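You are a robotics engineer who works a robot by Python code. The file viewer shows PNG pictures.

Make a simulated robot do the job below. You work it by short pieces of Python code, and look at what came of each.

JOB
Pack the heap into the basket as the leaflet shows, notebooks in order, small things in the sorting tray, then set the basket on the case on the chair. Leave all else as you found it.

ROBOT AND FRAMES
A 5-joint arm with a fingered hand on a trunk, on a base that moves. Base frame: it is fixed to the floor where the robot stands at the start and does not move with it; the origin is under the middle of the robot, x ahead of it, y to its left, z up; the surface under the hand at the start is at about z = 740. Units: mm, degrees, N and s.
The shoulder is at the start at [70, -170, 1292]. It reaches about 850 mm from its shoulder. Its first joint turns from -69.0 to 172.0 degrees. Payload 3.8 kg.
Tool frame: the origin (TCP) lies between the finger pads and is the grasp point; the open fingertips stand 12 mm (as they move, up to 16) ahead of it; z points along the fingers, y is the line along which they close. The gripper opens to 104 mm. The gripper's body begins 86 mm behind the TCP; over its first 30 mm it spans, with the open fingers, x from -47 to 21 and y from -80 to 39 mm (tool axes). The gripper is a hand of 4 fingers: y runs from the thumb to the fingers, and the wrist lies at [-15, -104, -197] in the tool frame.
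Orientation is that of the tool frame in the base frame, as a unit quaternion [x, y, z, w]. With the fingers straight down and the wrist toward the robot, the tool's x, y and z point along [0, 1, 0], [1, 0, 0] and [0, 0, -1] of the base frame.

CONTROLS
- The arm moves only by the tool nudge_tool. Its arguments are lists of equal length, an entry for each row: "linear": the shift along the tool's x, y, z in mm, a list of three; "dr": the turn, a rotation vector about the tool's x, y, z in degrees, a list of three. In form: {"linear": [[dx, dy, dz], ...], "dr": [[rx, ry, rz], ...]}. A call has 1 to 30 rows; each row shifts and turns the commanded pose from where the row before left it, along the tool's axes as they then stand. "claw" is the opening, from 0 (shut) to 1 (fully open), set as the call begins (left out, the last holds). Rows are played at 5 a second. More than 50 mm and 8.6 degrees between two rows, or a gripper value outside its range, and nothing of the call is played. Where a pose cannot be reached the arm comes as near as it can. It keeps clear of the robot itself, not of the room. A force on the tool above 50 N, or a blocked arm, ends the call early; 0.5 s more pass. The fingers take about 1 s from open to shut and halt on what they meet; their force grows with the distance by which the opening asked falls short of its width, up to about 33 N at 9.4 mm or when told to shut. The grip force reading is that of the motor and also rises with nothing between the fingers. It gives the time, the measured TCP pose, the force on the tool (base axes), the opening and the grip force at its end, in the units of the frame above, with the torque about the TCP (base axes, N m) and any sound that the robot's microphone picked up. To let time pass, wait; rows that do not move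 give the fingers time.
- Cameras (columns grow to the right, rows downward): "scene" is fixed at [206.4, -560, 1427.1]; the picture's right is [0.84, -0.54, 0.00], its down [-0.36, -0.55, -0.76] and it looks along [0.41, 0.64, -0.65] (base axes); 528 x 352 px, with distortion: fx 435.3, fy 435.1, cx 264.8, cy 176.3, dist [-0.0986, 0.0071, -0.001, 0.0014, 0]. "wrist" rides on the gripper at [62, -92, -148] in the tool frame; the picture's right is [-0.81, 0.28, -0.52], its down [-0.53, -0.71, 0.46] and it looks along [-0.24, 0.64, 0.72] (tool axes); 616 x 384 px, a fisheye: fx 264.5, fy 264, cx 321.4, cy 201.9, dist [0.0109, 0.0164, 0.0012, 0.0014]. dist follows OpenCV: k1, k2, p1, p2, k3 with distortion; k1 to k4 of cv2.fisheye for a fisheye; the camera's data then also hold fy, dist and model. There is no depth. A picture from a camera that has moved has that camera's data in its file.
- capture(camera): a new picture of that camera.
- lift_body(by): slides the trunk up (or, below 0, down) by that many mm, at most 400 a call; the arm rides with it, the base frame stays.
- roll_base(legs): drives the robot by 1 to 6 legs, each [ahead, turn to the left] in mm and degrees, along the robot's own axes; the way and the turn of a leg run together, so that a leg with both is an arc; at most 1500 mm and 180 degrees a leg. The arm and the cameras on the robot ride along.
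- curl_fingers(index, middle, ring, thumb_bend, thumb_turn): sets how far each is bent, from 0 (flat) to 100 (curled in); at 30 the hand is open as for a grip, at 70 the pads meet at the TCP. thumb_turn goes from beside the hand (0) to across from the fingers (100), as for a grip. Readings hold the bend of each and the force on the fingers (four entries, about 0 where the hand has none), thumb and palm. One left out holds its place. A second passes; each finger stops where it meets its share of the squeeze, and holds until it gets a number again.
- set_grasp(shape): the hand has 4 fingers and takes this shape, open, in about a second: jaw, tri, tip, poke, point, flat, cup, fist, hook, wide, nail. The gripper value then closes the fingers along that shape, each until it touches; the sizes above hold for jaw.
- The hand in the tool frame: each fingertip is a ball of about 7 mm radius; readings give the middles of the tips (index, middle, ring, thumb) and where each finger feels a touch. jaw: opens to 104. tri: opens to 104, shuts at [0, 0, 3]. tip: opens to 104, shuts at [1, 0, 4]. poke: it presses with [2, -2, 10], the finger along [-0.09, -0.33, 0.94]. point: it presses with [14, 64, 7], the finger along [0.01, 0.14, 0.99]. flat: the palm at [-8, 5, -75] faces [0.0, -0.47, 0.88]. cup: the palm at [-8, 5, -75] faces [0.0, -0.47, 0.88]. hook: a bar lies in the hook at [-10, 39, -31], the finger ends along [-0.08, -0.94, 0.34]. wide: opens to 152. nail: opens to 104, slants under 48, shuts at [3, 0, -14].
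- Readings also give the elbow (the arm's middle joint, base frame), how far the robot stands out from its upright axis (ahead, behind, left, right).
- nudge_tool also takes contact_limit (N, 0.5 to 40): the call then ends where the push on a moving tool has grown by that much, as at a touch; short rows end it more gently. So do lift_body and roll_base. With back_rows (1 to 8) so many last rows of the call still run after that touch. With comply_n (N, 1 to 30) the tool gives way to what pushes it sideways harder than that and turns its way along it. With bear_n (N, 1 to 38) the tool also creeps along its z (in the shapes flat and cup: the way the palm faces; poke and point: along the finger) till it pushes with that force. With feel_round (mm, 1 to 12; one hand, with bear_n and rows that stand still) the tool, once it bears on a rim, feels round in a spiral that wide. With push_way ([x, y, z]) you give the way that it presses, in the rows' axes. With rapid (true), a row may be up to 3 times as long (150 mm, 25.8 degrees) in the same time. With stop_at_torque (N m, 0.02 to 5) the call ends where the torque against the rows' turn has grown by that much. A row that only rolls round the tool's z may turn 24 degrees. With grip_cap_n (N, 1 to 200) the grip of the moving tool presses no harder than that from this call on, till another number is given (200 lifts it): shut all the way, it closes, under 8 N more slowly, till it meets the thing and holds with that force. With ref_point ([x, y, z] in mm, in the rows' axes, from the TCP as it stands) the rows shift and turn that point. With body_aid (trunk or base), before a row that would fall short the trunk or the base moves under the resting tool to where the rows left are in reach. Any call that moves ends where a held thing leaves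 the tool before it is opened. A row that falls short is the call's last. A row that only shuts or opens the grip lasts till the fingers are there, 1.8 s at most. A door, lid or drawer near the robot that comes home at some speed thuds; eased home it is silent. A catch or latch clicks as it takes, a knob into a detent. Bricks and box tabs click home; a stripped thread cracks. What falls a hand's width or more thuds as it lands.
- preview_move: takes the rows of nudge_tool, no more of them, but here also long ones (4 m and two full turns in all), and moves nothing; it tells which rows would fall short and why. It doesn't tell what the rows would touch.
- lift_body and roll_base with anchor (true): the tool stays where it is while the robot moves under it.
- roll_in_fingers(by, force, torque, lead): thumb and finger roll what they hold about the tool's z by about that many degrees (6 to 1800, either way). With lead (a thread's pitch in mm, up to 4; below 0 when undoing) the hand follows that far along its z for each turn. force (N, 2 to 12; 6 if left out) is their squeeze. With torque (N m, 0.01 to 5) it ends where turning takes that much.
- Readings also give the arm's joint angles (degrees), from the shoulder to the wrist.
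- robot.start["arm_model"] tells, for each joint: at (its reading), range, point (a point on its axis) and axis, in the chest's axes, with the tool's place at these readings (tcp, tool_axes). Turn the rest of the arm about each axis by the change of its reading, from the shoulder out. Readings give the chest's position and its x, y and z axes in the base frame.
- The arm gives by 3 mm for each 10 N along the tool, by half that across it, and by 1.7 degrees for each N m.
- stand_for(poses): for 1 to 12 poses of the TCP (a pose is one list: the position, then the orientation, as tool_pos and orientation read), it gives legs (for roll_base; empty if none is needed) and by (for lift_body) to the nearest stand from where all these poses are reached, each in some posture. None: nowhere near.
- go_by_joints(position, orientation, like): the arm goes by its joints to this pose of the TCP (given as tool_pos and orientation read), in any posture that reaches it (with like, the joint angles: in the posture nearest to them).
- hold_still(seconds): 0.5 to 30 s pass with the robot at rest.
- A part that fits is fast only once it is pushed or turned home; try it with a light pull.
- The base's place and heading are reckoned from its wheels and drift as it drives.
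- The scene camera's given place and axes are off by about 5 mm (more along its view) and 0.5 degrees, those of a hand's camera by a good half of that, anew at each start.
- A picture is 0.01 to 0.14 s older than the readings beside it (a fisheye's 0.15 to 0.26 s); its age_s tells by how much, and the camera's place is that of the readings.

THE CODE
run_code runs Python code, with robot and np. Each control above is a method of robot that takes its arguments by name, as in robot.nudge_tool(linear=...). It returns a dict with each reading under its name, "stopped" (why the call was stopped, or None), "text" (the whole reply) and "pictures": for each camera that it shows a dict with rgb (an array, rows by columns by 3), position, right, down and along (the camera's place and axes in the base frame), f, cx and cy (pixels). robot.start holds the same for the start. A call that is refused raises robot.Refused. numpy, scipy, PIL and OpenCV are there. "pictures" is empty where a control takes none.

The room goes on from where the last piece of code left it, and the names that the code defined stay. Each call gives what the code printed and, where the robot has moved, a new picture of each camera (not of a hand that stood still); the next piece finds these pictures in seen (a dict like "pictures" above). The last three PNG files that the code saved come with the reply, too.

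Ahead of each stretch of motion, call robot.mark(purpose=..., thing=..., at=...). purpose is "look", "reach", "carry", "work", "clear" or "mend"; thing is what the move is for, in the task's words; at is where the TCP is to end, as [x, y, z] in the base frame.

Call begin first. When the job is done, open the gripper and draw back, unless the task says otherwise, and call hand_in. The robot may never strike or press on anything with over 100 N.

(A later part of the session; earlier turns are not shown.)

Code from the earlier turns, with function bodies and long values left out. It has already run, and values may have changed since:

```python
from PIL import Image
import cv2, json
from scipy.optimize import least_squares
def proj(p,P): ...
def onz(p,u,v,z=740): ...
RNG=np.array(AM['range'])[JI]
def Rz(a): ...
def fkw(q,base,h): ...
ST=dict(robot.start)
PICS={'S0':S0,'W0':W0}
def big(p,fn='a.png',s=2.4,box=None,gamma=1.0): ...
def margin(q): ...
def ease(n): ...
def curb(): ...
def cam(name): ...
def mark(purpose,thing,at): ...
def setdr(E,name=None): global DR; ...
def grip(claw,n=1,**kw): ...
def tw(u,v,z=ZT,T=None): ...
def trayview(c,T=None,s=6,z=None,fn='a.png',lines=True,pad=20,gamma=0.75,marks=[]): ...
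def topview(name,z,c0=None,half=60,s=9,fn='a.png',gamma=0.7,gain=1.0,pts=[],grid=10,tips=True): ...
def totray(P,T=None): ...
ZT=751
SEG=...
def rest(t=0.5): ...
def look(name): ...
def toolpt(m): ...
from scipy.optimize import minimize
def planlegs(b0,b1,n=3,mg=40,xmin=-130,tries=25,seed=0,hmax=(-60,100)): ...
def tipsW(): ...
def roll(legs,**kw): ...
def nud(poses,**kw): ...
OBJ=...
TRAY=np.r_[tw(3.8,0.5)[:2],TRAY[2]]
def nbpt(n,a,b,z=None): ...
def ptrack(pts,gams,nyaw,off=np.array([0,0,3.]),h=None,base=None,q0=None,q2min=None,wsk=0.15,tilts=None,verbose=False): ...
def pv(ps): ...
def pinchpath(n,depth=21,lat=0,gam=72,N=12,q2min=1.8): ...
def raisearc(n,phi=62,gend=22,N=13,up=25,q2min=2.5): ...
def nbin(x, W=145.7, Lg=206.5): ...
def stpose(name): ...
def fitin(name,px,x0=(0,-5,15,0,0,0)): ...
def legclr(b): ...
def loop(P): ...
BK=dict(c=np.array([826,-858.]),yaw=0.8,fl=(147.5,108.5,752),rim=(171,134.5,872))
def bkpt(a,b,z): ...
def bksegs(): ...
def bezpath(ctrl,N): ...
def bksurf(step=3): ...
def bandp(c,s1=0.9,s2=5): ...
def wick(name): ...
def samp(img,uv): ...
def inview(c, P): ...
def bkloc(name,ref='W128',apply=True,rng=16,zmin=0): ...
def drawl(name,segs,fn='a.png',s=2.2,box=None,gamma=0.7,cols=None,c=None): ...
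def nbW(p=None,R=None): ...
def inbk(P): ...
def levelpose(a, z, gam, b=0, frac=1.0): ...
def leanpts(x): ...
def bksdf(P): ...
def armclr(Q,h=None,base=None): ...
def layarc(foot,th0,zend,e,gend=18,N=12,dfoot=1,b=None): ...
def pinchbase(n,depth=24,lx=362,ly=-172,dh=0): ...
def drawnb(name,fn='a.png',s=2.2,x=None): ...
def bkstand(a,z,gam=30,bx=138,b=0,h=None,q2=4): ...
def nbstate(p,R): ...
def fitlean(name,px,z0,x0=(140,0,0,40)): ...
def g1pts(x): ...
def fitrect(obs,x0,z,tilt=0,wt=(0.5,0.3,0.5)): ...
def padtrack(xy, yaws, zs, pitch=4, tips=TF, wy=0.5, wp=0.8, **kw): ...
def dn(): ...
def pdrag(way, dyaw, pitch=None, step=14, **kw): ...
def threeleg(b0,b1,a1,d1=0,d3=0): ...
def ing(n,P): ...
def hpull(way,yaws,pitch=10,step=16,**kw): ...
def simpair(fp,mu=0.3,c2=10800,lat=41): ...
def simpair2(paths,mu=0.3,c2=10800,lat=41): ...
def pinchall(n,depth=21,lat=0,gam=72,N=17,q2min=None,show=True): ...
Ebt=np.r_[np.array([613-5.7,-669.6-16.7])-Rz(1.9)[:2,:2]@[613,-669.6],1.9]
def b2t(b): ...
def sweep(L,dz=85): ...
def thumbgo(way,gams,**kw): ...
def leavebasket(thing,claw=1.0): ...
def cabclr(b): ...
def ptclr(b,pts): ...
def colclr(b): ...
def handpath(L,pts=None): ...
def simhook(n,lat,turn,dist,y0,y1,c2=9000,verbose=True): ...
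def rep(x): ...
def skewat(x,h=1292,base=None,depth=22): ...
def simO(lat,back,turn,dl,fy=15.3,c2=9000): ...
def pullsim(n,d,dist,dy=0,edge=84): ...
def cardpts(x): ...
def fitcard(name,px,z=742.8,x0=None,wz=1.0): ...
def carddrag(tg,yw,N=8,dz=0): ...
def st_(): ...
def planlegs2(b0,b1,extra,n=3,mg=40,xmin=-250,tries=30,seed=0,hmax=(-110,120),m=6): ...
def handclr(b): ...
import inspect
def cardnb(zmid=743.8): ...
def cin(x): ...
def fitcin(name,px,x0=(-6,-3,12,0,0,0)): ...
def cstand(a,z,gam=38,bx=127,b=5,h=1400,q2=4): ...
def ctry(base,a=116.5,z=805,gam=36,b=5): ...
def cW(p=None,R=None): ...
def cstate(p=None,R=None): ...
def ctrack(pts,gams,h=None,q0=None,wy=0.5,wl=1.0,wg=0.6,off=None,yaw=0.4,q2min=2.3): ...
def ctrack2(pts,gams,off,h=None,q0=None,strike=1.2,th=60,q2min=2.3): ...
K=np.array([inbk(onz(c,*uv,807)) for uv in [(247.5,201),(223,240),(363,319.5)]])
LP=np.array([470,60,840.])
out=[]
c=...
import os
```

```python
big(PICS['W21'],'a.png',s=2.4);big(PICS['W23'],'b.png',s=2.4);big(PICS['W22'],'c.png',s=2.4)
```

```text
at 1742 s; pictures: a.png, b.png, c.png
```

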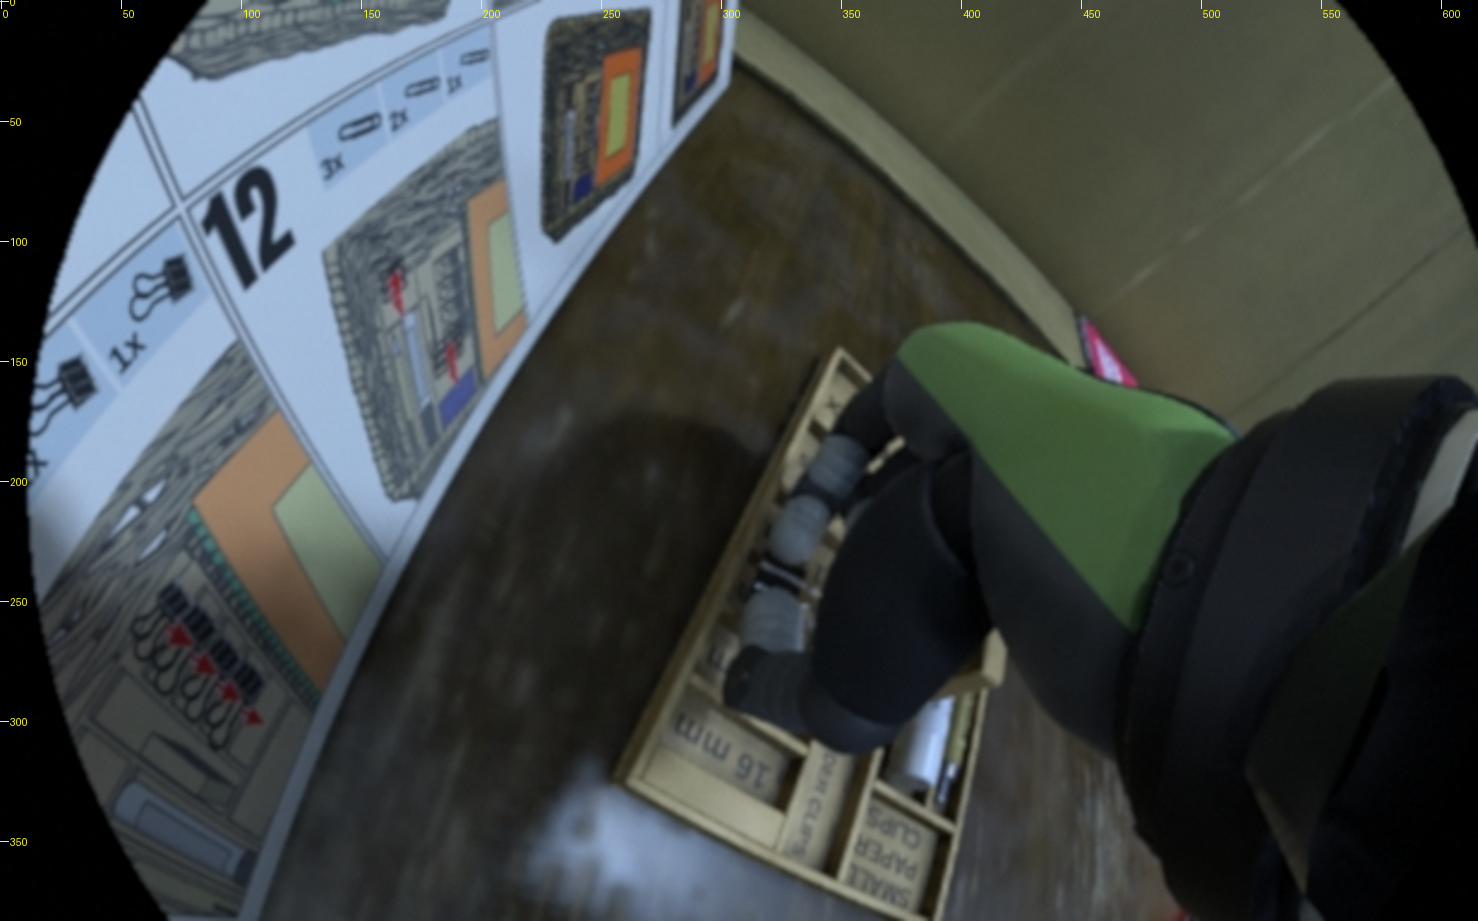

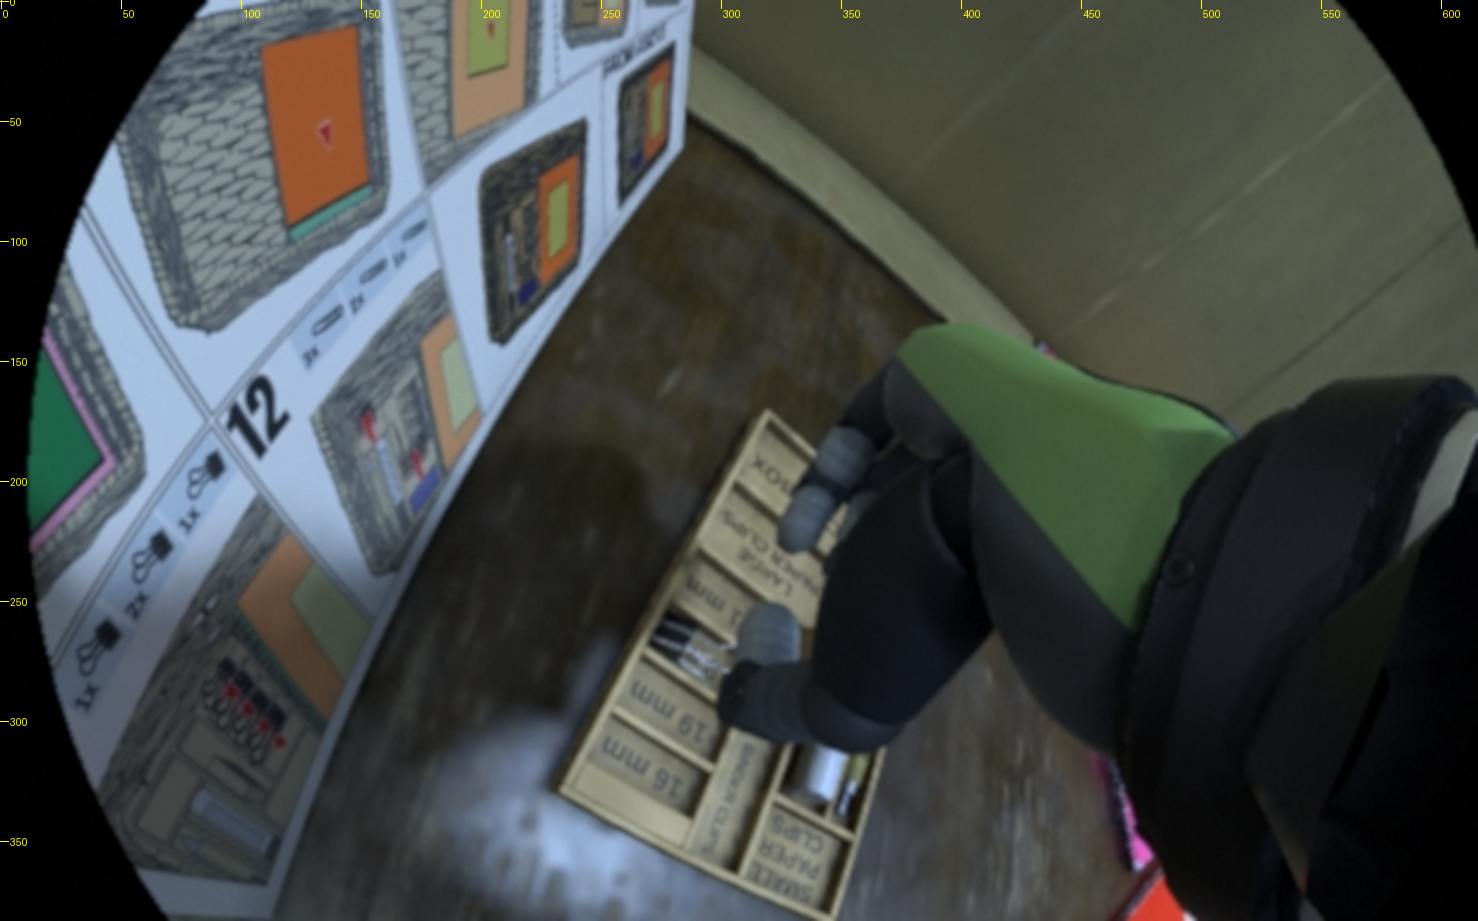

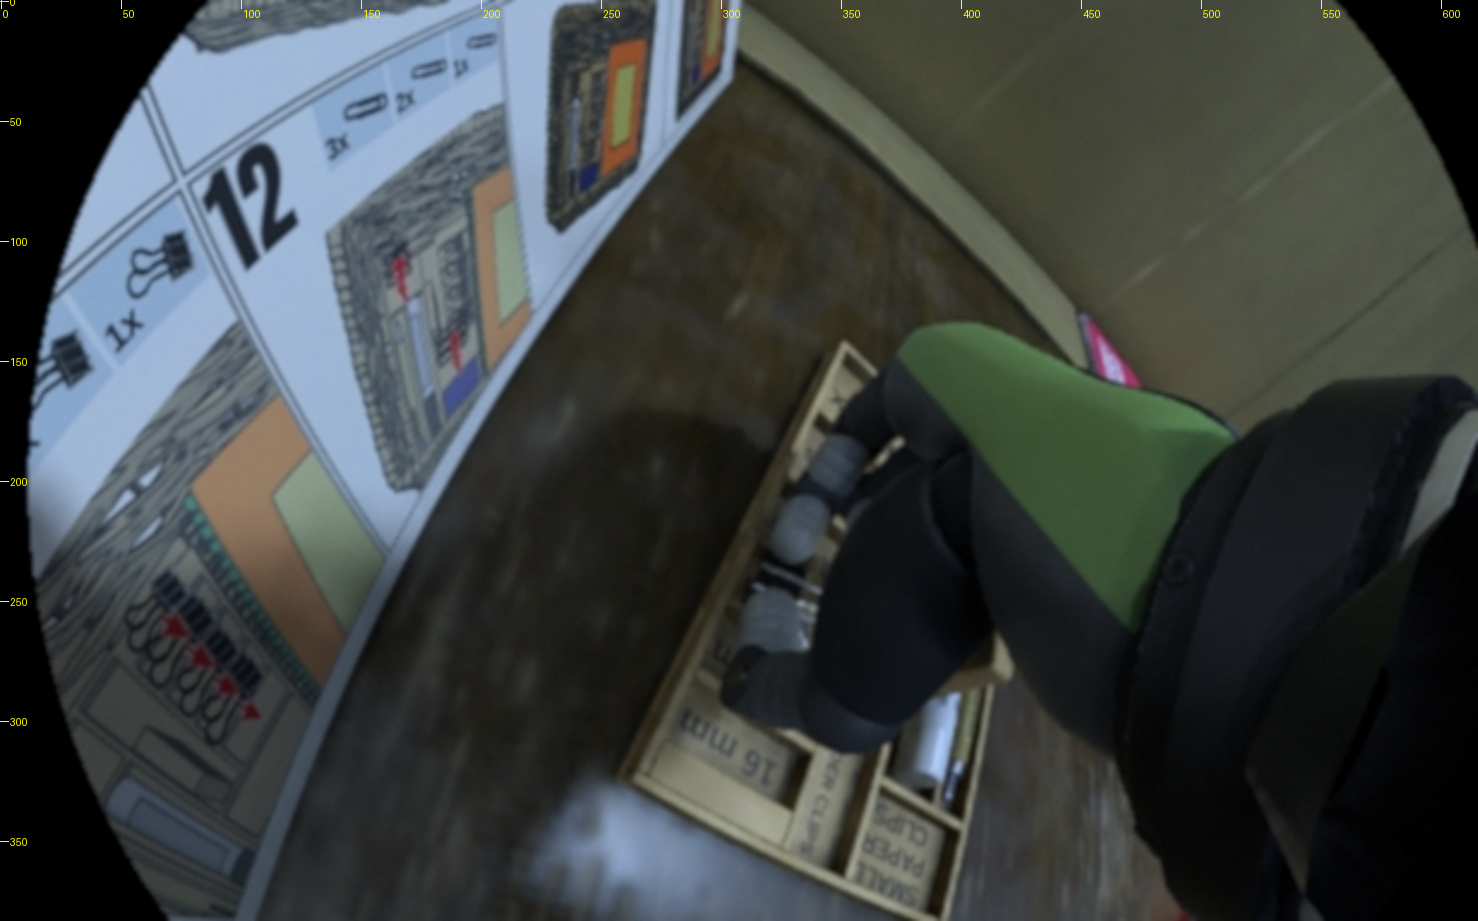

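```python
def lev(xl,yr,z=787,g=3,h=1300,off=np.array([0,-1.5,3.]),q0=(20,5,80,-60,0)):
    fw=Rz(yr)@[1.,0,0]
    def f(q):
        p,R=fkw(q,np.zeros(3),h);P=p+R@off
        return np.r_[P[0]-xl,P[2]-z,57*R[2,0],57*R[:,0]@fw,np.degrees(np.arctan2(R[:,2]@fw,-R[2,2]))-g]
    r=least_squares(f,q0);p,R=fkw(r.x,np.zeros(3),h);return r.x,(p+R@off),np.abs(r.fun).max(),margin(r.x)
for xl in (400,480,560,620):
    for yr in (-10,-5,0,5,10):
        q,P,e,m=lev(xl,yr);print(xl,yr,q.round(1),P.round(),round(e,2),round(m))
print([j['range'] for j in robot.start['arm_model']['joints']] if 'joints' in robot.start['arm_model'] else RNG)
```

```text
400 -10 [-16.9  11.5 115.  -59.   17.3] [ 400. -223.  787.] 0.0 29
400 -5 [-16.7   5.8 115.5 -59.    8.7] [ 400. -189.  787.] 0.0 28
400 0 [-16.5  -0.  115.6 -59.1  -0. ] [ 400. -154.  787.] 0.0 23
400 5 [-16.2  -5.8 115.2 -59.2  -8.6] [ 400. -120.  787.] 0.0 17
400 10 [-16.  -11.3 114.3 -59.2 -16.9] [400. -86. 787.] 0.0 12
480 -10 [ -3.1   8.7 102.8 -60.5  13.6] [ 480. -220.  787.] 0.0 32
480 -5 [ -3.    4.4 103.3 -60.4   6.8] [ 480. -187.  787.] 0.0 27
480 0 [ -2.9  -0.  103.3 -60.4   0. ] [ 480. -154.  787.] 0.0 23
480 5 [ -2.6  -4.4 102.8 -60.4  -6.8] [ 480. -121.  787.] 0.0 19
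480 10 [ -2.2  -8.6 101.9 -60.4 -13.4] [480. -89. 787.] 0.0 14
560 -10 [ 10.6   7.3  86.8 -58.   11.2] [ 560. -223.  787.] 0.0 30
560 -5 [ 10.5   3.7  87.3 -58.    5.6] [ 560. -189.  787.] 0.0 27
560 0 [ 10.6  -0.   87.3 -57.9   0. ] [ 560. -154.  787.] 0.0 23
560 5 [ 11.   -3.7  86.7 -57.8  -5.6] [ 560. -120.  787.] 0.0 19
560 10 [ 11.5  -7.3  85.5 -57.7 -11.1] [560. -85. 787.] 0.0 16
620 -10 [ 21.6   6.7  71.1 -53.2   9.8] [ 620. -228.  787.] 0.0 30
620 -5 [ 21.4   3.4  71.8 -53.3   4.9] [ 620. -191.  787.] 0.0 26
620 0 [ 21.5  -0.   71.8 -53.3   0. ] [ 620. -154.  787.] 0.0 23
620 5 [ 21.9  -3.4  71.  -53.   -4.9] [ 620. -117.  787.] 0.0 20
620 10 [ 22.6  -6.7  69.5 -52.6  -9.6] [620. -80. 787.] 0.0 16
[[ -66.  170.]
 [ -23.  147.]
 [   2.  144.]
 [-115.  115.]
 [-172.  172.]]
at 1742 s; pictures: none, as the robot has not moved
```

```python
setdr(Ebt)
TP=tw(84,56.3,787)+[-7,-3,0];print(TP,curb())
for xl in (430,500):
    hd=TRAY[2]+90+4;b1=np.r_[(TP-Rz(hd)@[xl,-182,0])[:2],hd];print(xl,b1.round(),round(colclr(b1)))
    L=planlegs(curb(),b1,n=3,mg=45,hmax=(-60,80),xmin=-260);L2=planlegs(b1,b2t([110,-680,3]),n=3,mg=45,hmax=(-60,80),xmin=-260)
```

```text
[ 370.4 -778.8  787. ] [ 130.3 -713.5    4.3]
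430 [ -91. -847.   31.] 169
legs [[-123.6, 35.6], [-83.3, 1.5], [-57.1, -10.0]] cost 1.38 via [[18.0, -759.0, 40.0], [-46.0, -814.0, 41.0], [-91.0, -847.0, 31.0]] col 45
legs [[66.7, 11.8], [96.5, -3.0], [78.5, -35.3]] cost 1.41 via [[-39.0, -807.0, 43.0], [34.0, -743.0, 40.0], [105.0, -713.0, 5.0]] col 45
500 [-151. -884.   31.] 176
legs [[-103.6, 29.9], [-118.7, 5.8], [-111.3, -8.6]] cost 1.52 via [[34.0, -747.0, 34.0], [-61.0, -819.0, 40.0], [-151.0, -884.0, 31.0]] col 45
legs [[119.1, 10.3], [127.4, -7.5], [64.6, -29.3]] cost 1.53 via [[-56.0, -813.0, 42.0], [45.0, -735.0, 34.0], [105.0, -713.0, 5.0]] col 45
at 1742 s; pictures: none, as the robot has not moved
```

```python
hd=TRAY[2]+90+4;b1=np.r_[(TP-Rz(hd)@[460,-182,0])[:2],hd]
L=planlegs(curb(),b1,n=3,mg=45,hmax=(-60,80),xmin=-260)
mark('reach','sorting tray',TP)
roll(L);look('W420')
big(PICS['W420'],'a.png',s=2.2,gamma=0.8);trayview(cam('W420'),fn='b.png',pad=40,s=4.5)
```

```text
legs [[-111.5, 32.2], [-98.9, 4.4], [-83.5, -9.6]] cost 1.43 via [[27.0, -752.0, 37.0], [-50.0, -814.0, 41.0], [-117.0, -863.0, 31.0]] col 45
t 1746.1 p [ 417.8 -759.   928. ] ypr [24.2  2.8  0.2] q [ 10.6   4.4 116.6 -87.5   6.9] h 1300.2 base [-124.1 -862.8   30.4] F [0.2, -1.0, -0.5] w 51.5 gf 0.1 ff [0.1, 0.0, 0.1, 0.0, 0.0, 0.1]
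at 1747 s; pictures: scene, wrist, a.png, b.png
```

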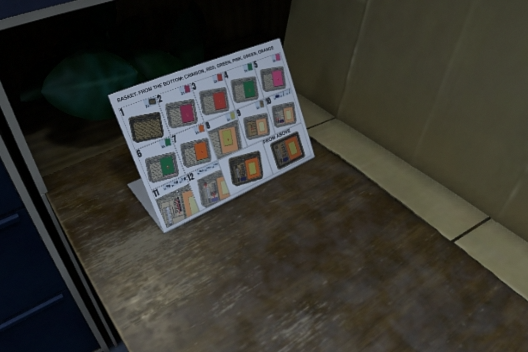

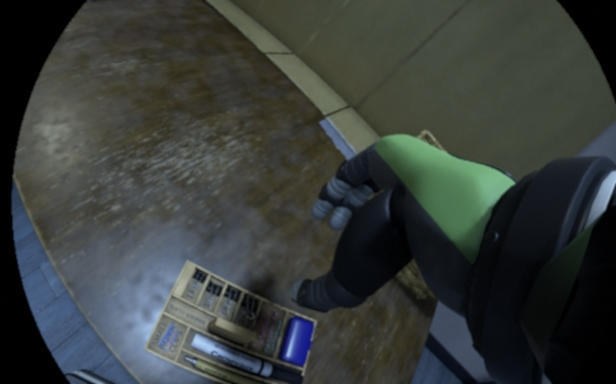

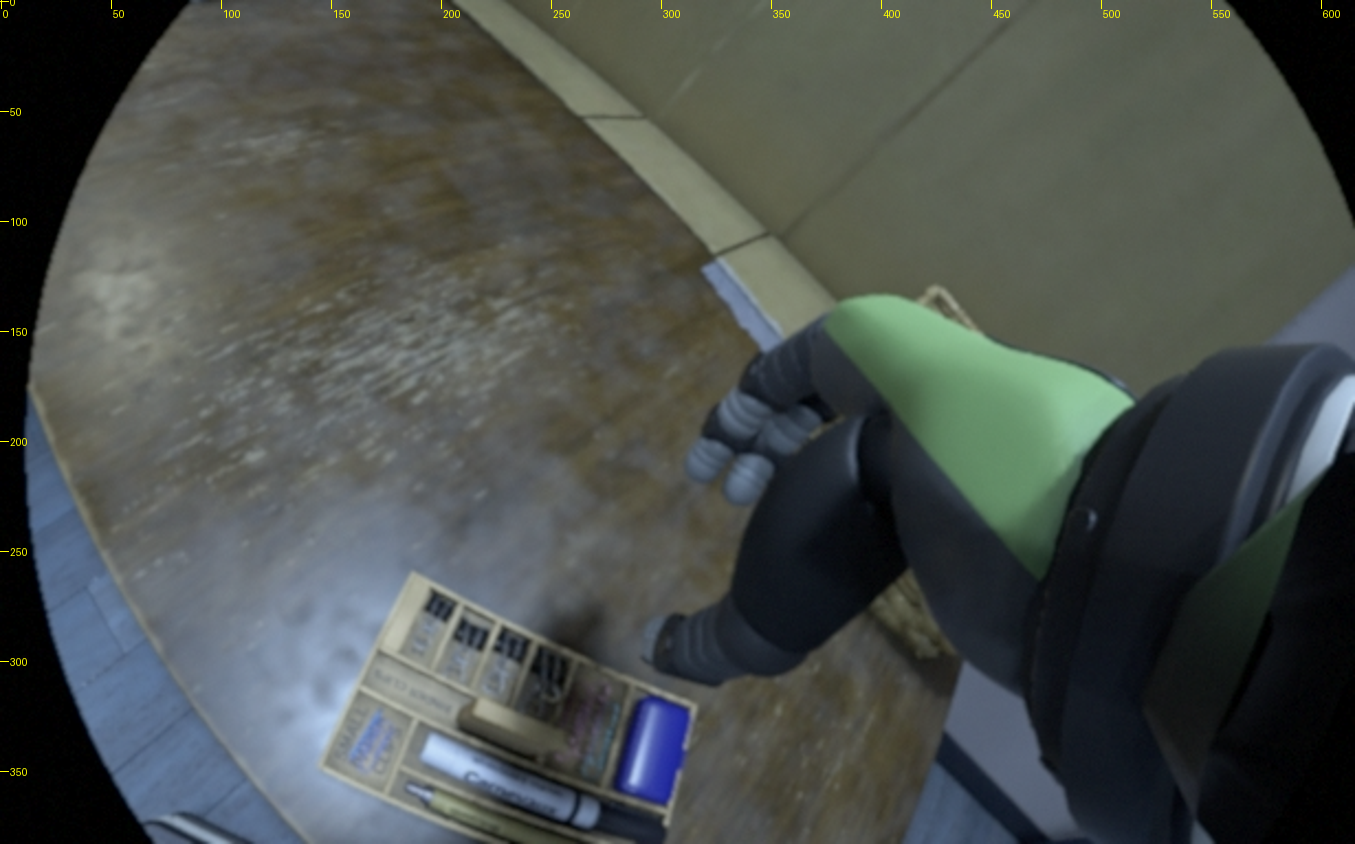

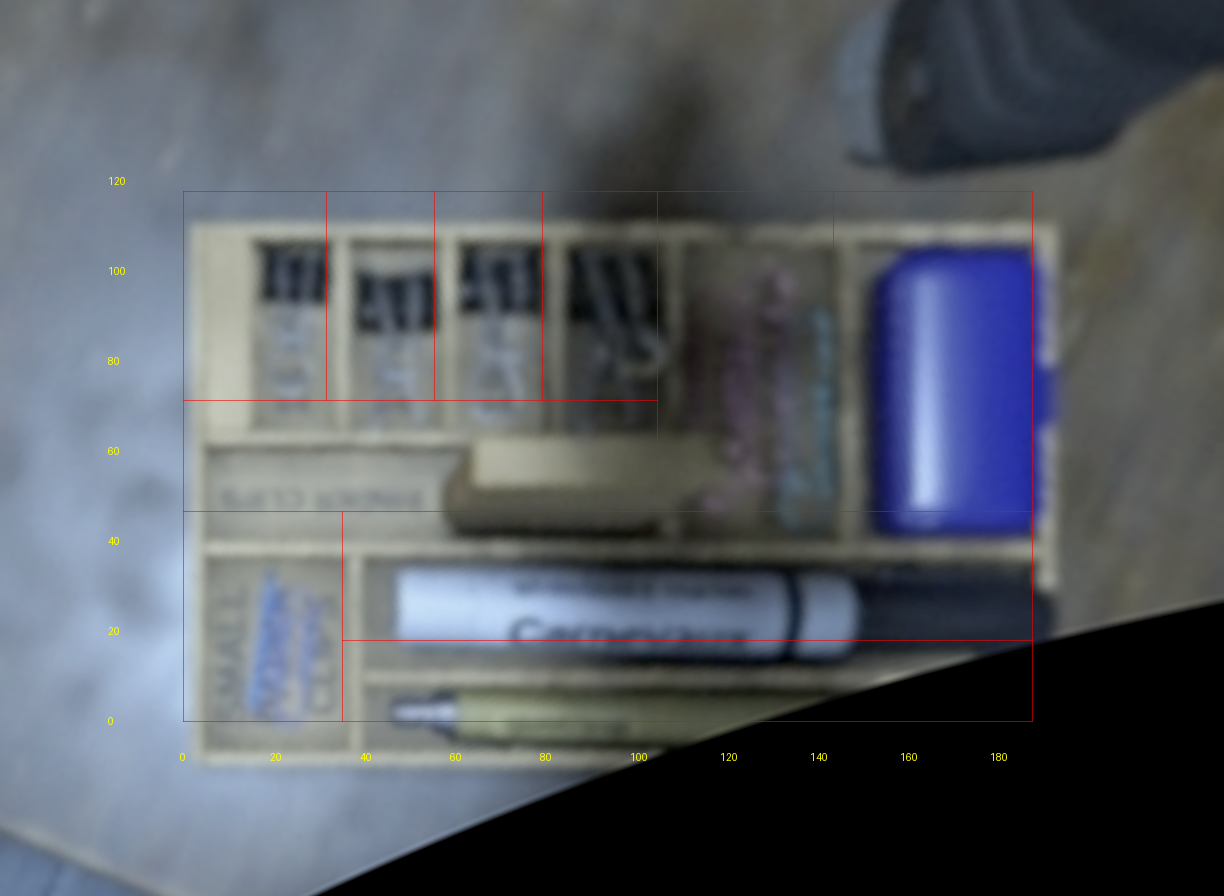

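```python
def fittray(name,z=None):
    c=cam(name);z=ZT if z is None else z;g=cv2.GaussianBlur(c['rgb'].astype(np.float32),(0,0),0.6);I=(g[...,0]+g[...,1])/2-0.6*g[...,2];M=PICS[name]['mask']
    A=[];N=[]
    for a,b in SEG:
        a=np.array(a,float);b=np.array(b,float);l=np.linalg.norm(b-a);n=np.array([(b-a)[1],-(b-a)[0]])/l
        for s in np.arange(4,l-3,3): A.append(a+(b-a)*s/l);N.append(n)
    A=np.array(A);N=np.array(N)
    def W(X,x): return np.c_[X,np.full(len(X),z+x[3])]@Rz(x[2]).T+[x[0],x[1],0]
    def sc(x):
        P=W(A,x);u=proj(c,P);ok=inview(c,P)&(samp(M.astype(np.float32),u)<0.5 if M.mean()<0.5 else samp(M.astype(np.float32),u)>0.5)
        v=samp(I,u)-0.5*(samp(I,proj(c,W(A+3.5*N,x)))+samp(I,proj(c,W(A-3.5*N,x))));return np.clip(v,-12,12)[ok].sum()
    T0=np.r_[TRAY,0.];G=sorted(((sc(T0+[a,b,t,0]),a,b,t) for a in range(-14,15,2) for b in range(-14,15,2) for t in (-2,-1,0,1,2)),reverse=True)
    r=minimize(lambda x:-sc(x)+3*x[3]**2,T0+np.r_[G[0][1:],0],method='Nelder-Mead',options=dict(initial_simplex=T0+np.r_[G[0][1:],0]+np.vstack([np.zeros(4),np.diag([1,1,0.5,1])])));print('tray',r.x.round(1),round(-r.fun),[round(g[0]) for g in G[:4]]);return r.x
x=fittray('W420');TRAY[:]=x[:3];trayview(cam('W420'),fn='b.png',pad=25,s=4.5)
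pin=np.array([0,-1.5,3.]);TP=tw(87,56.3,788);P0=toolpt(pin);print(TP,P0)
pts,s=bezpath([P0,(P0+TP)/2*[1,1,0]+[0,0,895],TP+[0,0,85],TP+[0,0,42]],8)
ps,Q=ptrack(pts,3+0*s,TRAY[2]+90,off=pin,wsk=0.3,q2min=2.3,verbose=True)
```

```text
tray [ 302.7 -713.1  -60.6    0. ] 0 [0, 0, 0, 0]
[ 394.5 -761.3  788. ] [ 416.  -759.7  925. ]
  q [  9.6   4.1 116.5 -86.1   5.4] err 0.0 gam 3.0 tilt -0.5 skew -3.9
  q [  8.1   3.8 115.9 -83.9   5.1] err 0.0 gam 3.0 tilt -0.4 skew -3.5
  q [  6.3   3.5 115.  -81.2   4.7] err 0.0 gam 3.0 tilt -0.4 skew -3.1
  q [  4.6   3.2 113.8 -78.4   4.4] err 0.0 gam 3.0 tilt -0.3 skew -2.7
  q [  3.3   2.9 112.2 -75.4   4.1] err 0.0 gam 3.0 tilt -0.3 skew -2.4
  q [  2.2   2.8 110.3 -72.4   3.9] err 0.0 gam 3.0 tilt -0.3 skew -2.1
  q [  1.6   2.7 108.4 -69.9   3.7] err 0.0 gam 3.0 tilt -0.2 skew -2.0
  q [  1.3   2.7 107.5 -68.7   3.7] err 0.0 gam 3.0 tilt -0.2 skew -2.0
at 1747 s; pictures: b.png
```

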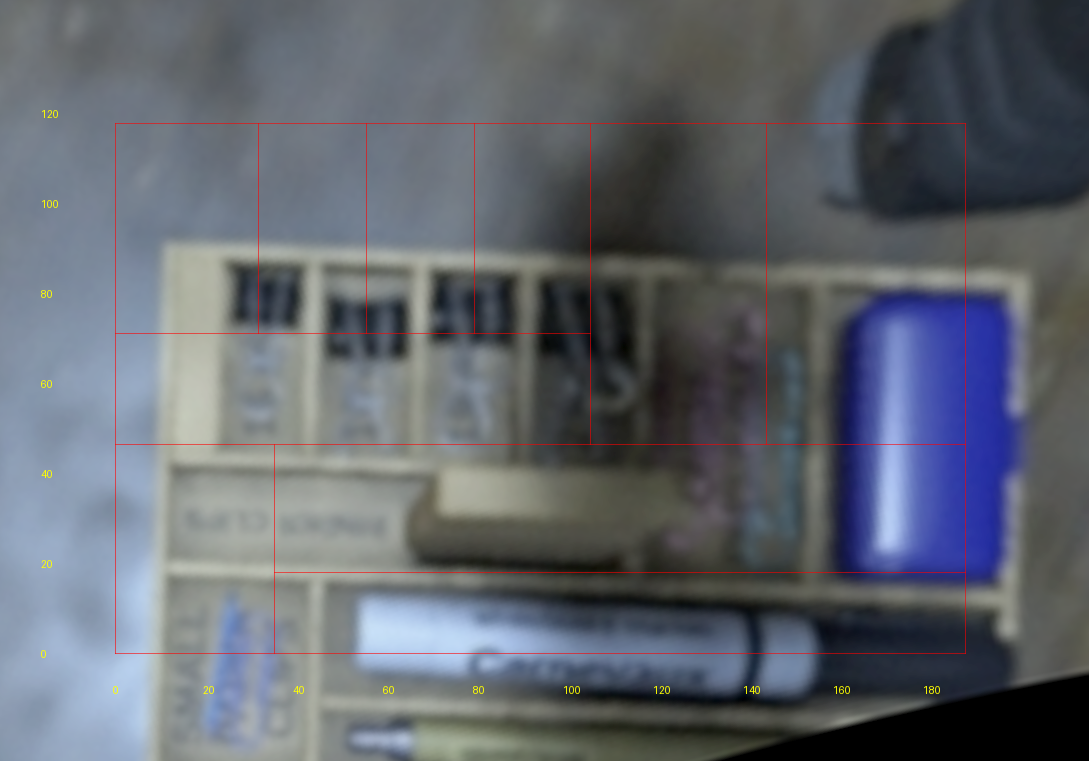

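```python
TRAY[:]=[288.7,-727.1,-62.6];TRAY[:2]=tw(4,-8.3)[:2]
def fittray(name,z=None,rng=6):
    c=cam(name);z=ZT if z is None else z;g=cv2.GaussianBlur(c['rgb'].astype(np.float32),(0,0),0.6);I=(g[...,0]+g[...,1])/2-0.6*g[...,2]
    A=[];N=[]
    for a,b in SEG:
        a=np.array(a,float);b=np.array(b,float);l=np.linalg.norm(b-a);n=np.array([(b-a)[1],-(b-a)[0]])/l
        for s in np.arange(4,l-3,3): A.append(a+(b-a)*s/l);N.append(n)
    A=np.array(A);N=np.array(N);T0=np.r_[TRAY,0.]
    def W(X,x): return np.c_[X,np.full(len(X),z+x[3])]@Rz(x[2]).T+[x[0],x[1],0]
    ok=inview(c,W(A,T0));A=A[ok];N=N[ok]
    def sc(x):
        v=samp(I,proj(c,W(A,x)))-0.5*(samp(I,proj(c,W(A+3.5*N,x)))+samp(I,proj(c,W(A-3.5*N,x))));return float(np.clip(v,-20,20).sum())
    G=sorted(((sc(T0+[a,b,t,0]),a,b,t) for a in range(-rng,rng+1,1) for b in range(-rng,rng+1,1) for t in (-1,0,1)),reverse=True)
    r=minimize(lambda x:-sc(x)+3*x[3]**2,T0+np.r_[G[0][1:],0],method='Nelder-Mead',options=dict(initial_simplex=T0+np.r_[G[0][1:],0]+np.vstack([np.zeros(4),np.diag([1,1,0.5,1])])));print('tray',r.x.round(1),len(A),round(-r.fun),[round(g[0]) for g in G[:4]]);return r.x
x=fittray('W420');print(TRAY);trayview(cam('W420'),T=x[:3],fn='b.png',pad=25,s=4.5,z=ZT+x[3])
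```

```text
Traceback (most recent call last):
  File "code807", line 13, in fittray
    G=sorted(((sc(T0+[a,b,t,0]),a,b,t) for a in range(-rng,rng+1,1) for b in range(-rng,rng+1,1) for t in (-1,0,1)),reverse=True)
  File "code807", line 13, in <genexpr>
    G=sorted(((sc(T0+[a,b,t,0]),a,b,t) for a in range(-rng,rng+1,1) for b in range(-rng,rng+1,1) for t in (-1,0,1)),reverse=True)
               ~~^^^^^^^^^^^^^^
  File "code807", line 12, in sc
    v=samp(I,proj(c,W(A,x)))-0.5*(samp(I,proj(c,W(A+3.5*N,x)))+samp(I,proj(c,W(A-3.5*N,x))));return float(np.clip(v,-20,20).sum())
      ~~~~^^^^^^^^^^^^^^^^^^
  File "code550", line 14, in samp
    def samp(img,uv): return cv2.remap(img.astype(np.float32),uv[None,:,0].astype(np.float32),uv[None,:,1].astype(np.float32),cv2.INTER_LINEAR,borderValue=0)[0]
                             ~~~~~~~~~^^^^^^^^^^^^^^^^^^^^^^^^^^^^^^^^^^^^^^^^^^^^^^^^^^^^^^^^^^^^^^^^^^^^^^^^^^^^^^^^^^^^^^^^^^^^^^^^^^^^^^^^^^^^^^^^^^^^^^^
cv2.error: OpenCV(4.12.0) /io/opencv/modules/imgproc/src/imgwarp.cpp:1703: error: (-215:Assertion failed) !_map1.empty() in function 'remap'
at 1747 s; pictures: none, as the robot has not moved
```

```python
src=inspect.getsource(fittray).replace("ok=inview(c,W(A,T0));","u_=proj(c,W(A,T0));ok=(u_[:,1]<378)&(u_[:,1]>4)&(u_[:,0]>20)&(u_[:,0]<600)&(samp(PICS[name]['mask'].astype(np.float32),u_)<0.5);")
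print(PICS['W420']['mask'].mean(),PICS['W420']['mask'][250,380],PICS['W420']['mask'][100,150])
exec(src);x=fittray('W420');print(TRAY);trayview(cam('W420'),T=x[:3],fn='b.png',pad=25,s=4.5,z=ZT+x[3])
```

```text
0.3334855248917749 1 0
tray [ 283.  -733.3  -62.9    0.2] 366 5257 [5098, 5072, 4989, 4915]
[ 283.2 -734.5  -62.6]
at 1747 s; pictures: b.png
```

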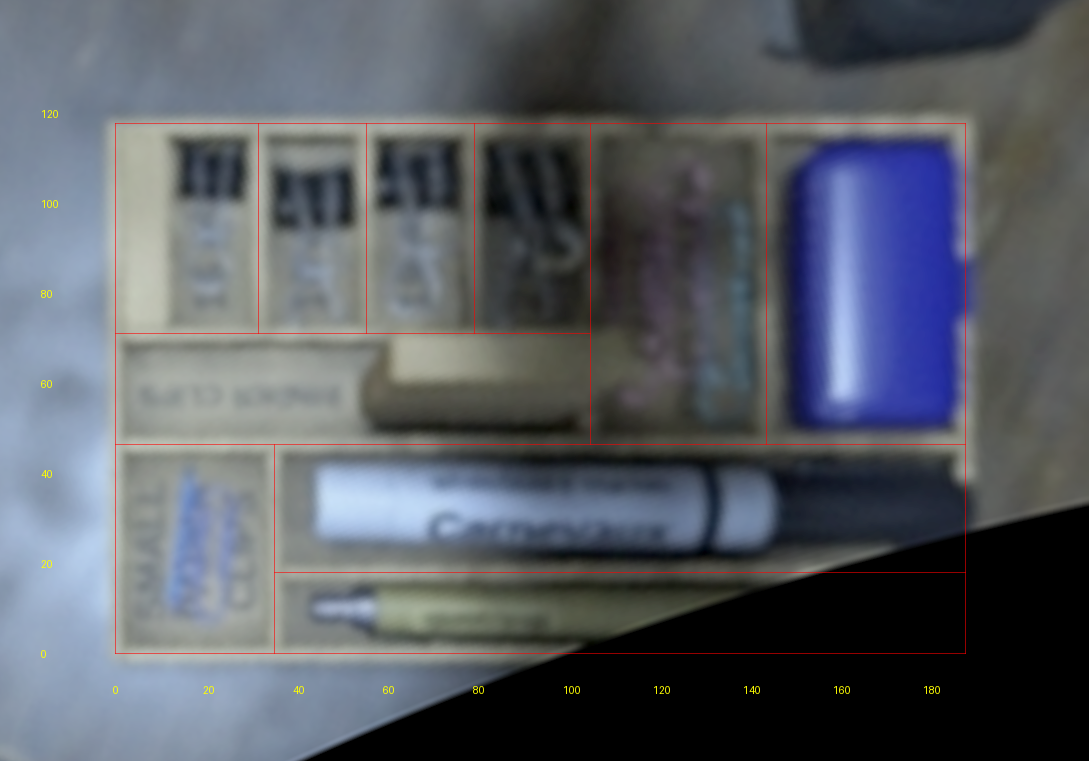

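```python
TRAY[:]=x[:3]
TP=tw(87,56.3,788);P0=toolpt(pin);print(TP,P0)
pts,s=bezpath([P0,(P0+TP)/2*[1,1,0]+[0,0,895],TP+[0,0,85],TP+[0,0,38]],8)
ps,Q=ptrack(pts,3+0*s,TRAY[2]+90,off=pin,wsk=0.3,q2min=2.3,verbose=True)
assert pv(ps);mark('reach','sorting tray',TP);nud(ps,claw=0.34,grip_cap_n=30);look('W421')
x=fittray('W421',rng=4);trayview(cam('W421'),T=x[:3],fn='b.png',pad=25,s=4.5,z=802,marks=[totray(t,x[:3])[:2] for t in tipsW()]+[(56,51),(101,51),(56,61.5),(101,61.5)],lines=False)
print([totray(t,x[:3]).round(1) for t in tipsW()]);big(PICS['W421'],'a.png',s=3.5,box=(150,130,450,384),gamma=0.75)
```

```text
[ 372.7 -785.2  788. ] [ 416.  -759.7  925. ]
  q [  9.3   4.3 117.  -86.3   6.1] err 0.0 gam 3.0 tilt -0.3 skew -2.1
  q [  6.9   4.4 117.6 -84.6   6.3] err 0.0 gam 3.0 tilt -0.3 skew -2.1
  q [  4.    4.4 118.1 -82.2   6.4] err 0.0 gam 3.0 tilt -0.3 skew -2.0
  q [  1.3   4.5 118.  -79.4   6.6] err 0.0 gam 3.0 tilt -0.2 skew -1.9
  q [ -1.    4.5 117.2 -76.2   6.6] err 0.0 gam 3.0 tilt -0.2 skew -1.8
  q [ -2.8   4.5 115.4 -72.7   6.6] err 0.0 gam 3.0 tilt -0.2 skew -1.6
  q [ -3.7   4.4 113.4 -69.7   6.5] err 0.0 gam 3.0 tilt -0.2 skew -1.4
  q [ -4.    4.3 112.3 -68.3   6.4] err 0.0 gam 3.0 tilt -0.2 skew -1.4
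8 rows: every row is in reach
t 1749.1 p [ 375.1 -785.3  829.6] ypr [25.9  3.  -0.1] q [ -3.8   4.4 112.2 -68.6   6.4] h 1300.3 base [-124.7 -863.9   30.4] F [-0.6, -1.1, -0.5] w 34.0 gf 0.0 ff [0.1, 0.1, 0.0, 0.0, 0.0, 0.0] 
tray [ 281.9 -732.7  -62.8    2.1] 367 6189 [6070, 5754, 5750, 5710]
[array([ 80.7,  83.5, 826.8]), array([ 99.2,  84.1, 827. ]), array([114. ,  49.2, 884.7]), array([ 90. ,  33.4, 825.2])]
at 1750 s; pictures: scene, wrist, b.png, a.png
```

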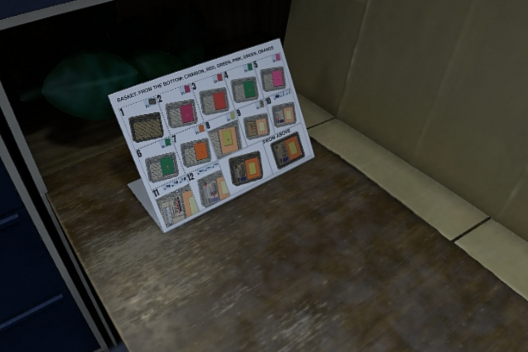

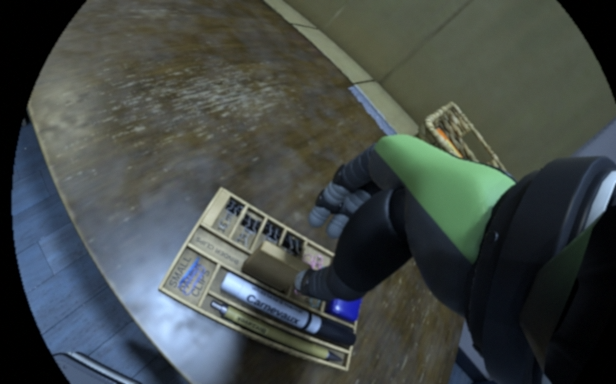

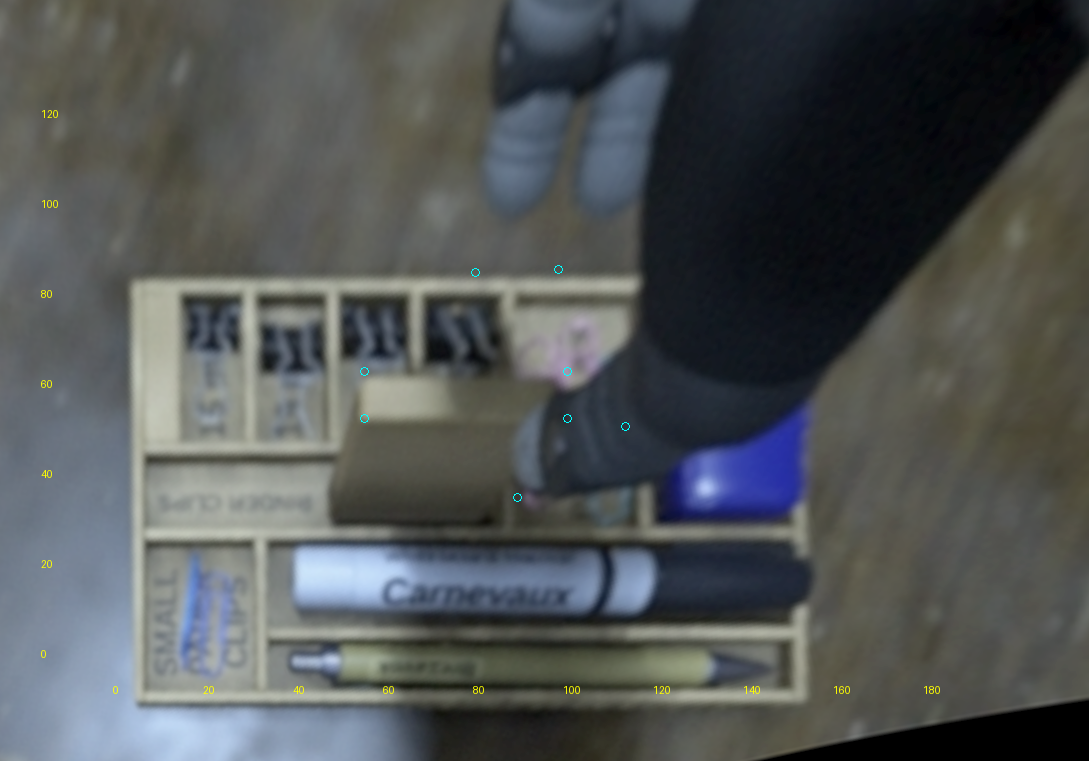

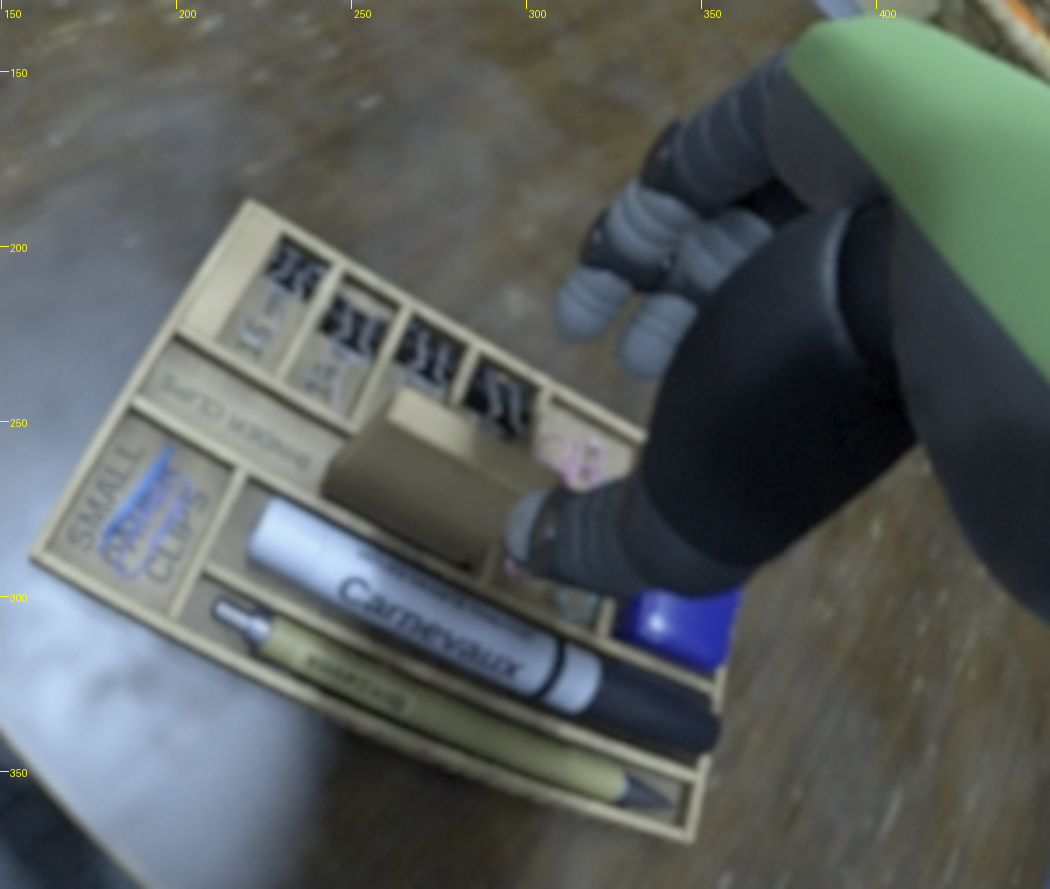

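```python
TRAY[:]=x[:3];ZTc=ZT+2.1
pin=np.array([0,-1.3,3.]);TP=tw(85.5,55.8,789.5);P0=toolpt(pin);print(totray(P0))
t=np.array(ease(5));pts=[P0+(TP-P0)*[min(1,2*s),min(1,2*s),s] for s in t]
ps,Q=ptrack(pts,3+0*t,TRAY[2]+90,off=pin,wsk=0.3,q2min=2.3)
assert pv(ps);nud(ps);rest();print(totray(toolpt(pin)).round(1),[totray(t).round(1) for t in tipsW()],ST['finger forces'])
if max(ST['finger forces'])<0.6 and abs(totray(toolpt(pin))[1]-55.8)<2.5:
    grip(0,n=5,grip_cap_n=30);look('W422');print(ST['finger forces'],ST['force'],ST['torque'] if 'torque' in ST else '',[totray(t).round(1) for t in tipsW()])
    x=fittray('W422',rng=3);big(PICS['W422'],'a.png',s=3.5,box=(150,100,450,384),gamma=0.75)
```

```text
[ 89.5  57.8 826.5]
5 rows: every row is in reach
t 1750.9 p [ 372.3 -783.6  792.5] ypr [26.5  3.  -0.2] q [ -5.1   3.7 105.9 -61.    5.6] h 1300.3 base [-124.6 -863.9   30.4] F [1.0, -0.2, -0.2] w 34.0 gf 0.0 ff [0.0, 0.0, 0.1, 0.0, 0.0, 0.1] 
[ 86.6  55.9 789.6] [array([ 77.5,  81.5, 789.9]), array([ 96.1,  82.3, 790.2]), array([111.2,  47.5, 847.8]), array([ 87.4,  31.5, 788.3])] [0.0, 0.0, 0.0, 0.0, 0.1, 0.1]
t 1754.0 p [ 372.3 -783.8  792.3] ypr [26.5  3.  -0.2] q [ -5.1   3.7 105.9 -60.9   5.6] h 1300.3 base [-124.6 -863.8   30.4] F [0.5, 0.2, 0.8] w 4.4 gf 29.8 ff [16.0, 12.9, 0.0, 0.0, 29.1, 0.0] 
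    ['mean force: [0.13, 0.01, 0.14]', 'touch: [[11.2, 4.7, 3.6], [-10.6, 6.4, 2.6], -, [1.6, -4.2, 3.0]]']
[16.3, 14.9, 0.0, 0.1, 31.2, 0.1] [-0.3, 0.3, 0.8]  [array([ 72.2,  63.8, 789.1]), array([ 98.6,  66.5, 789.6]), array([112.1,  48.8, 857.9]), array([ 87.5,  47.7, 787.7])]
tray [ 283.2 -733.8  -62.7    1.9] 314 5271 [5217, 5103, 4940, 4899]
at 1755 s; pictures: scene, wrist, a.png
```

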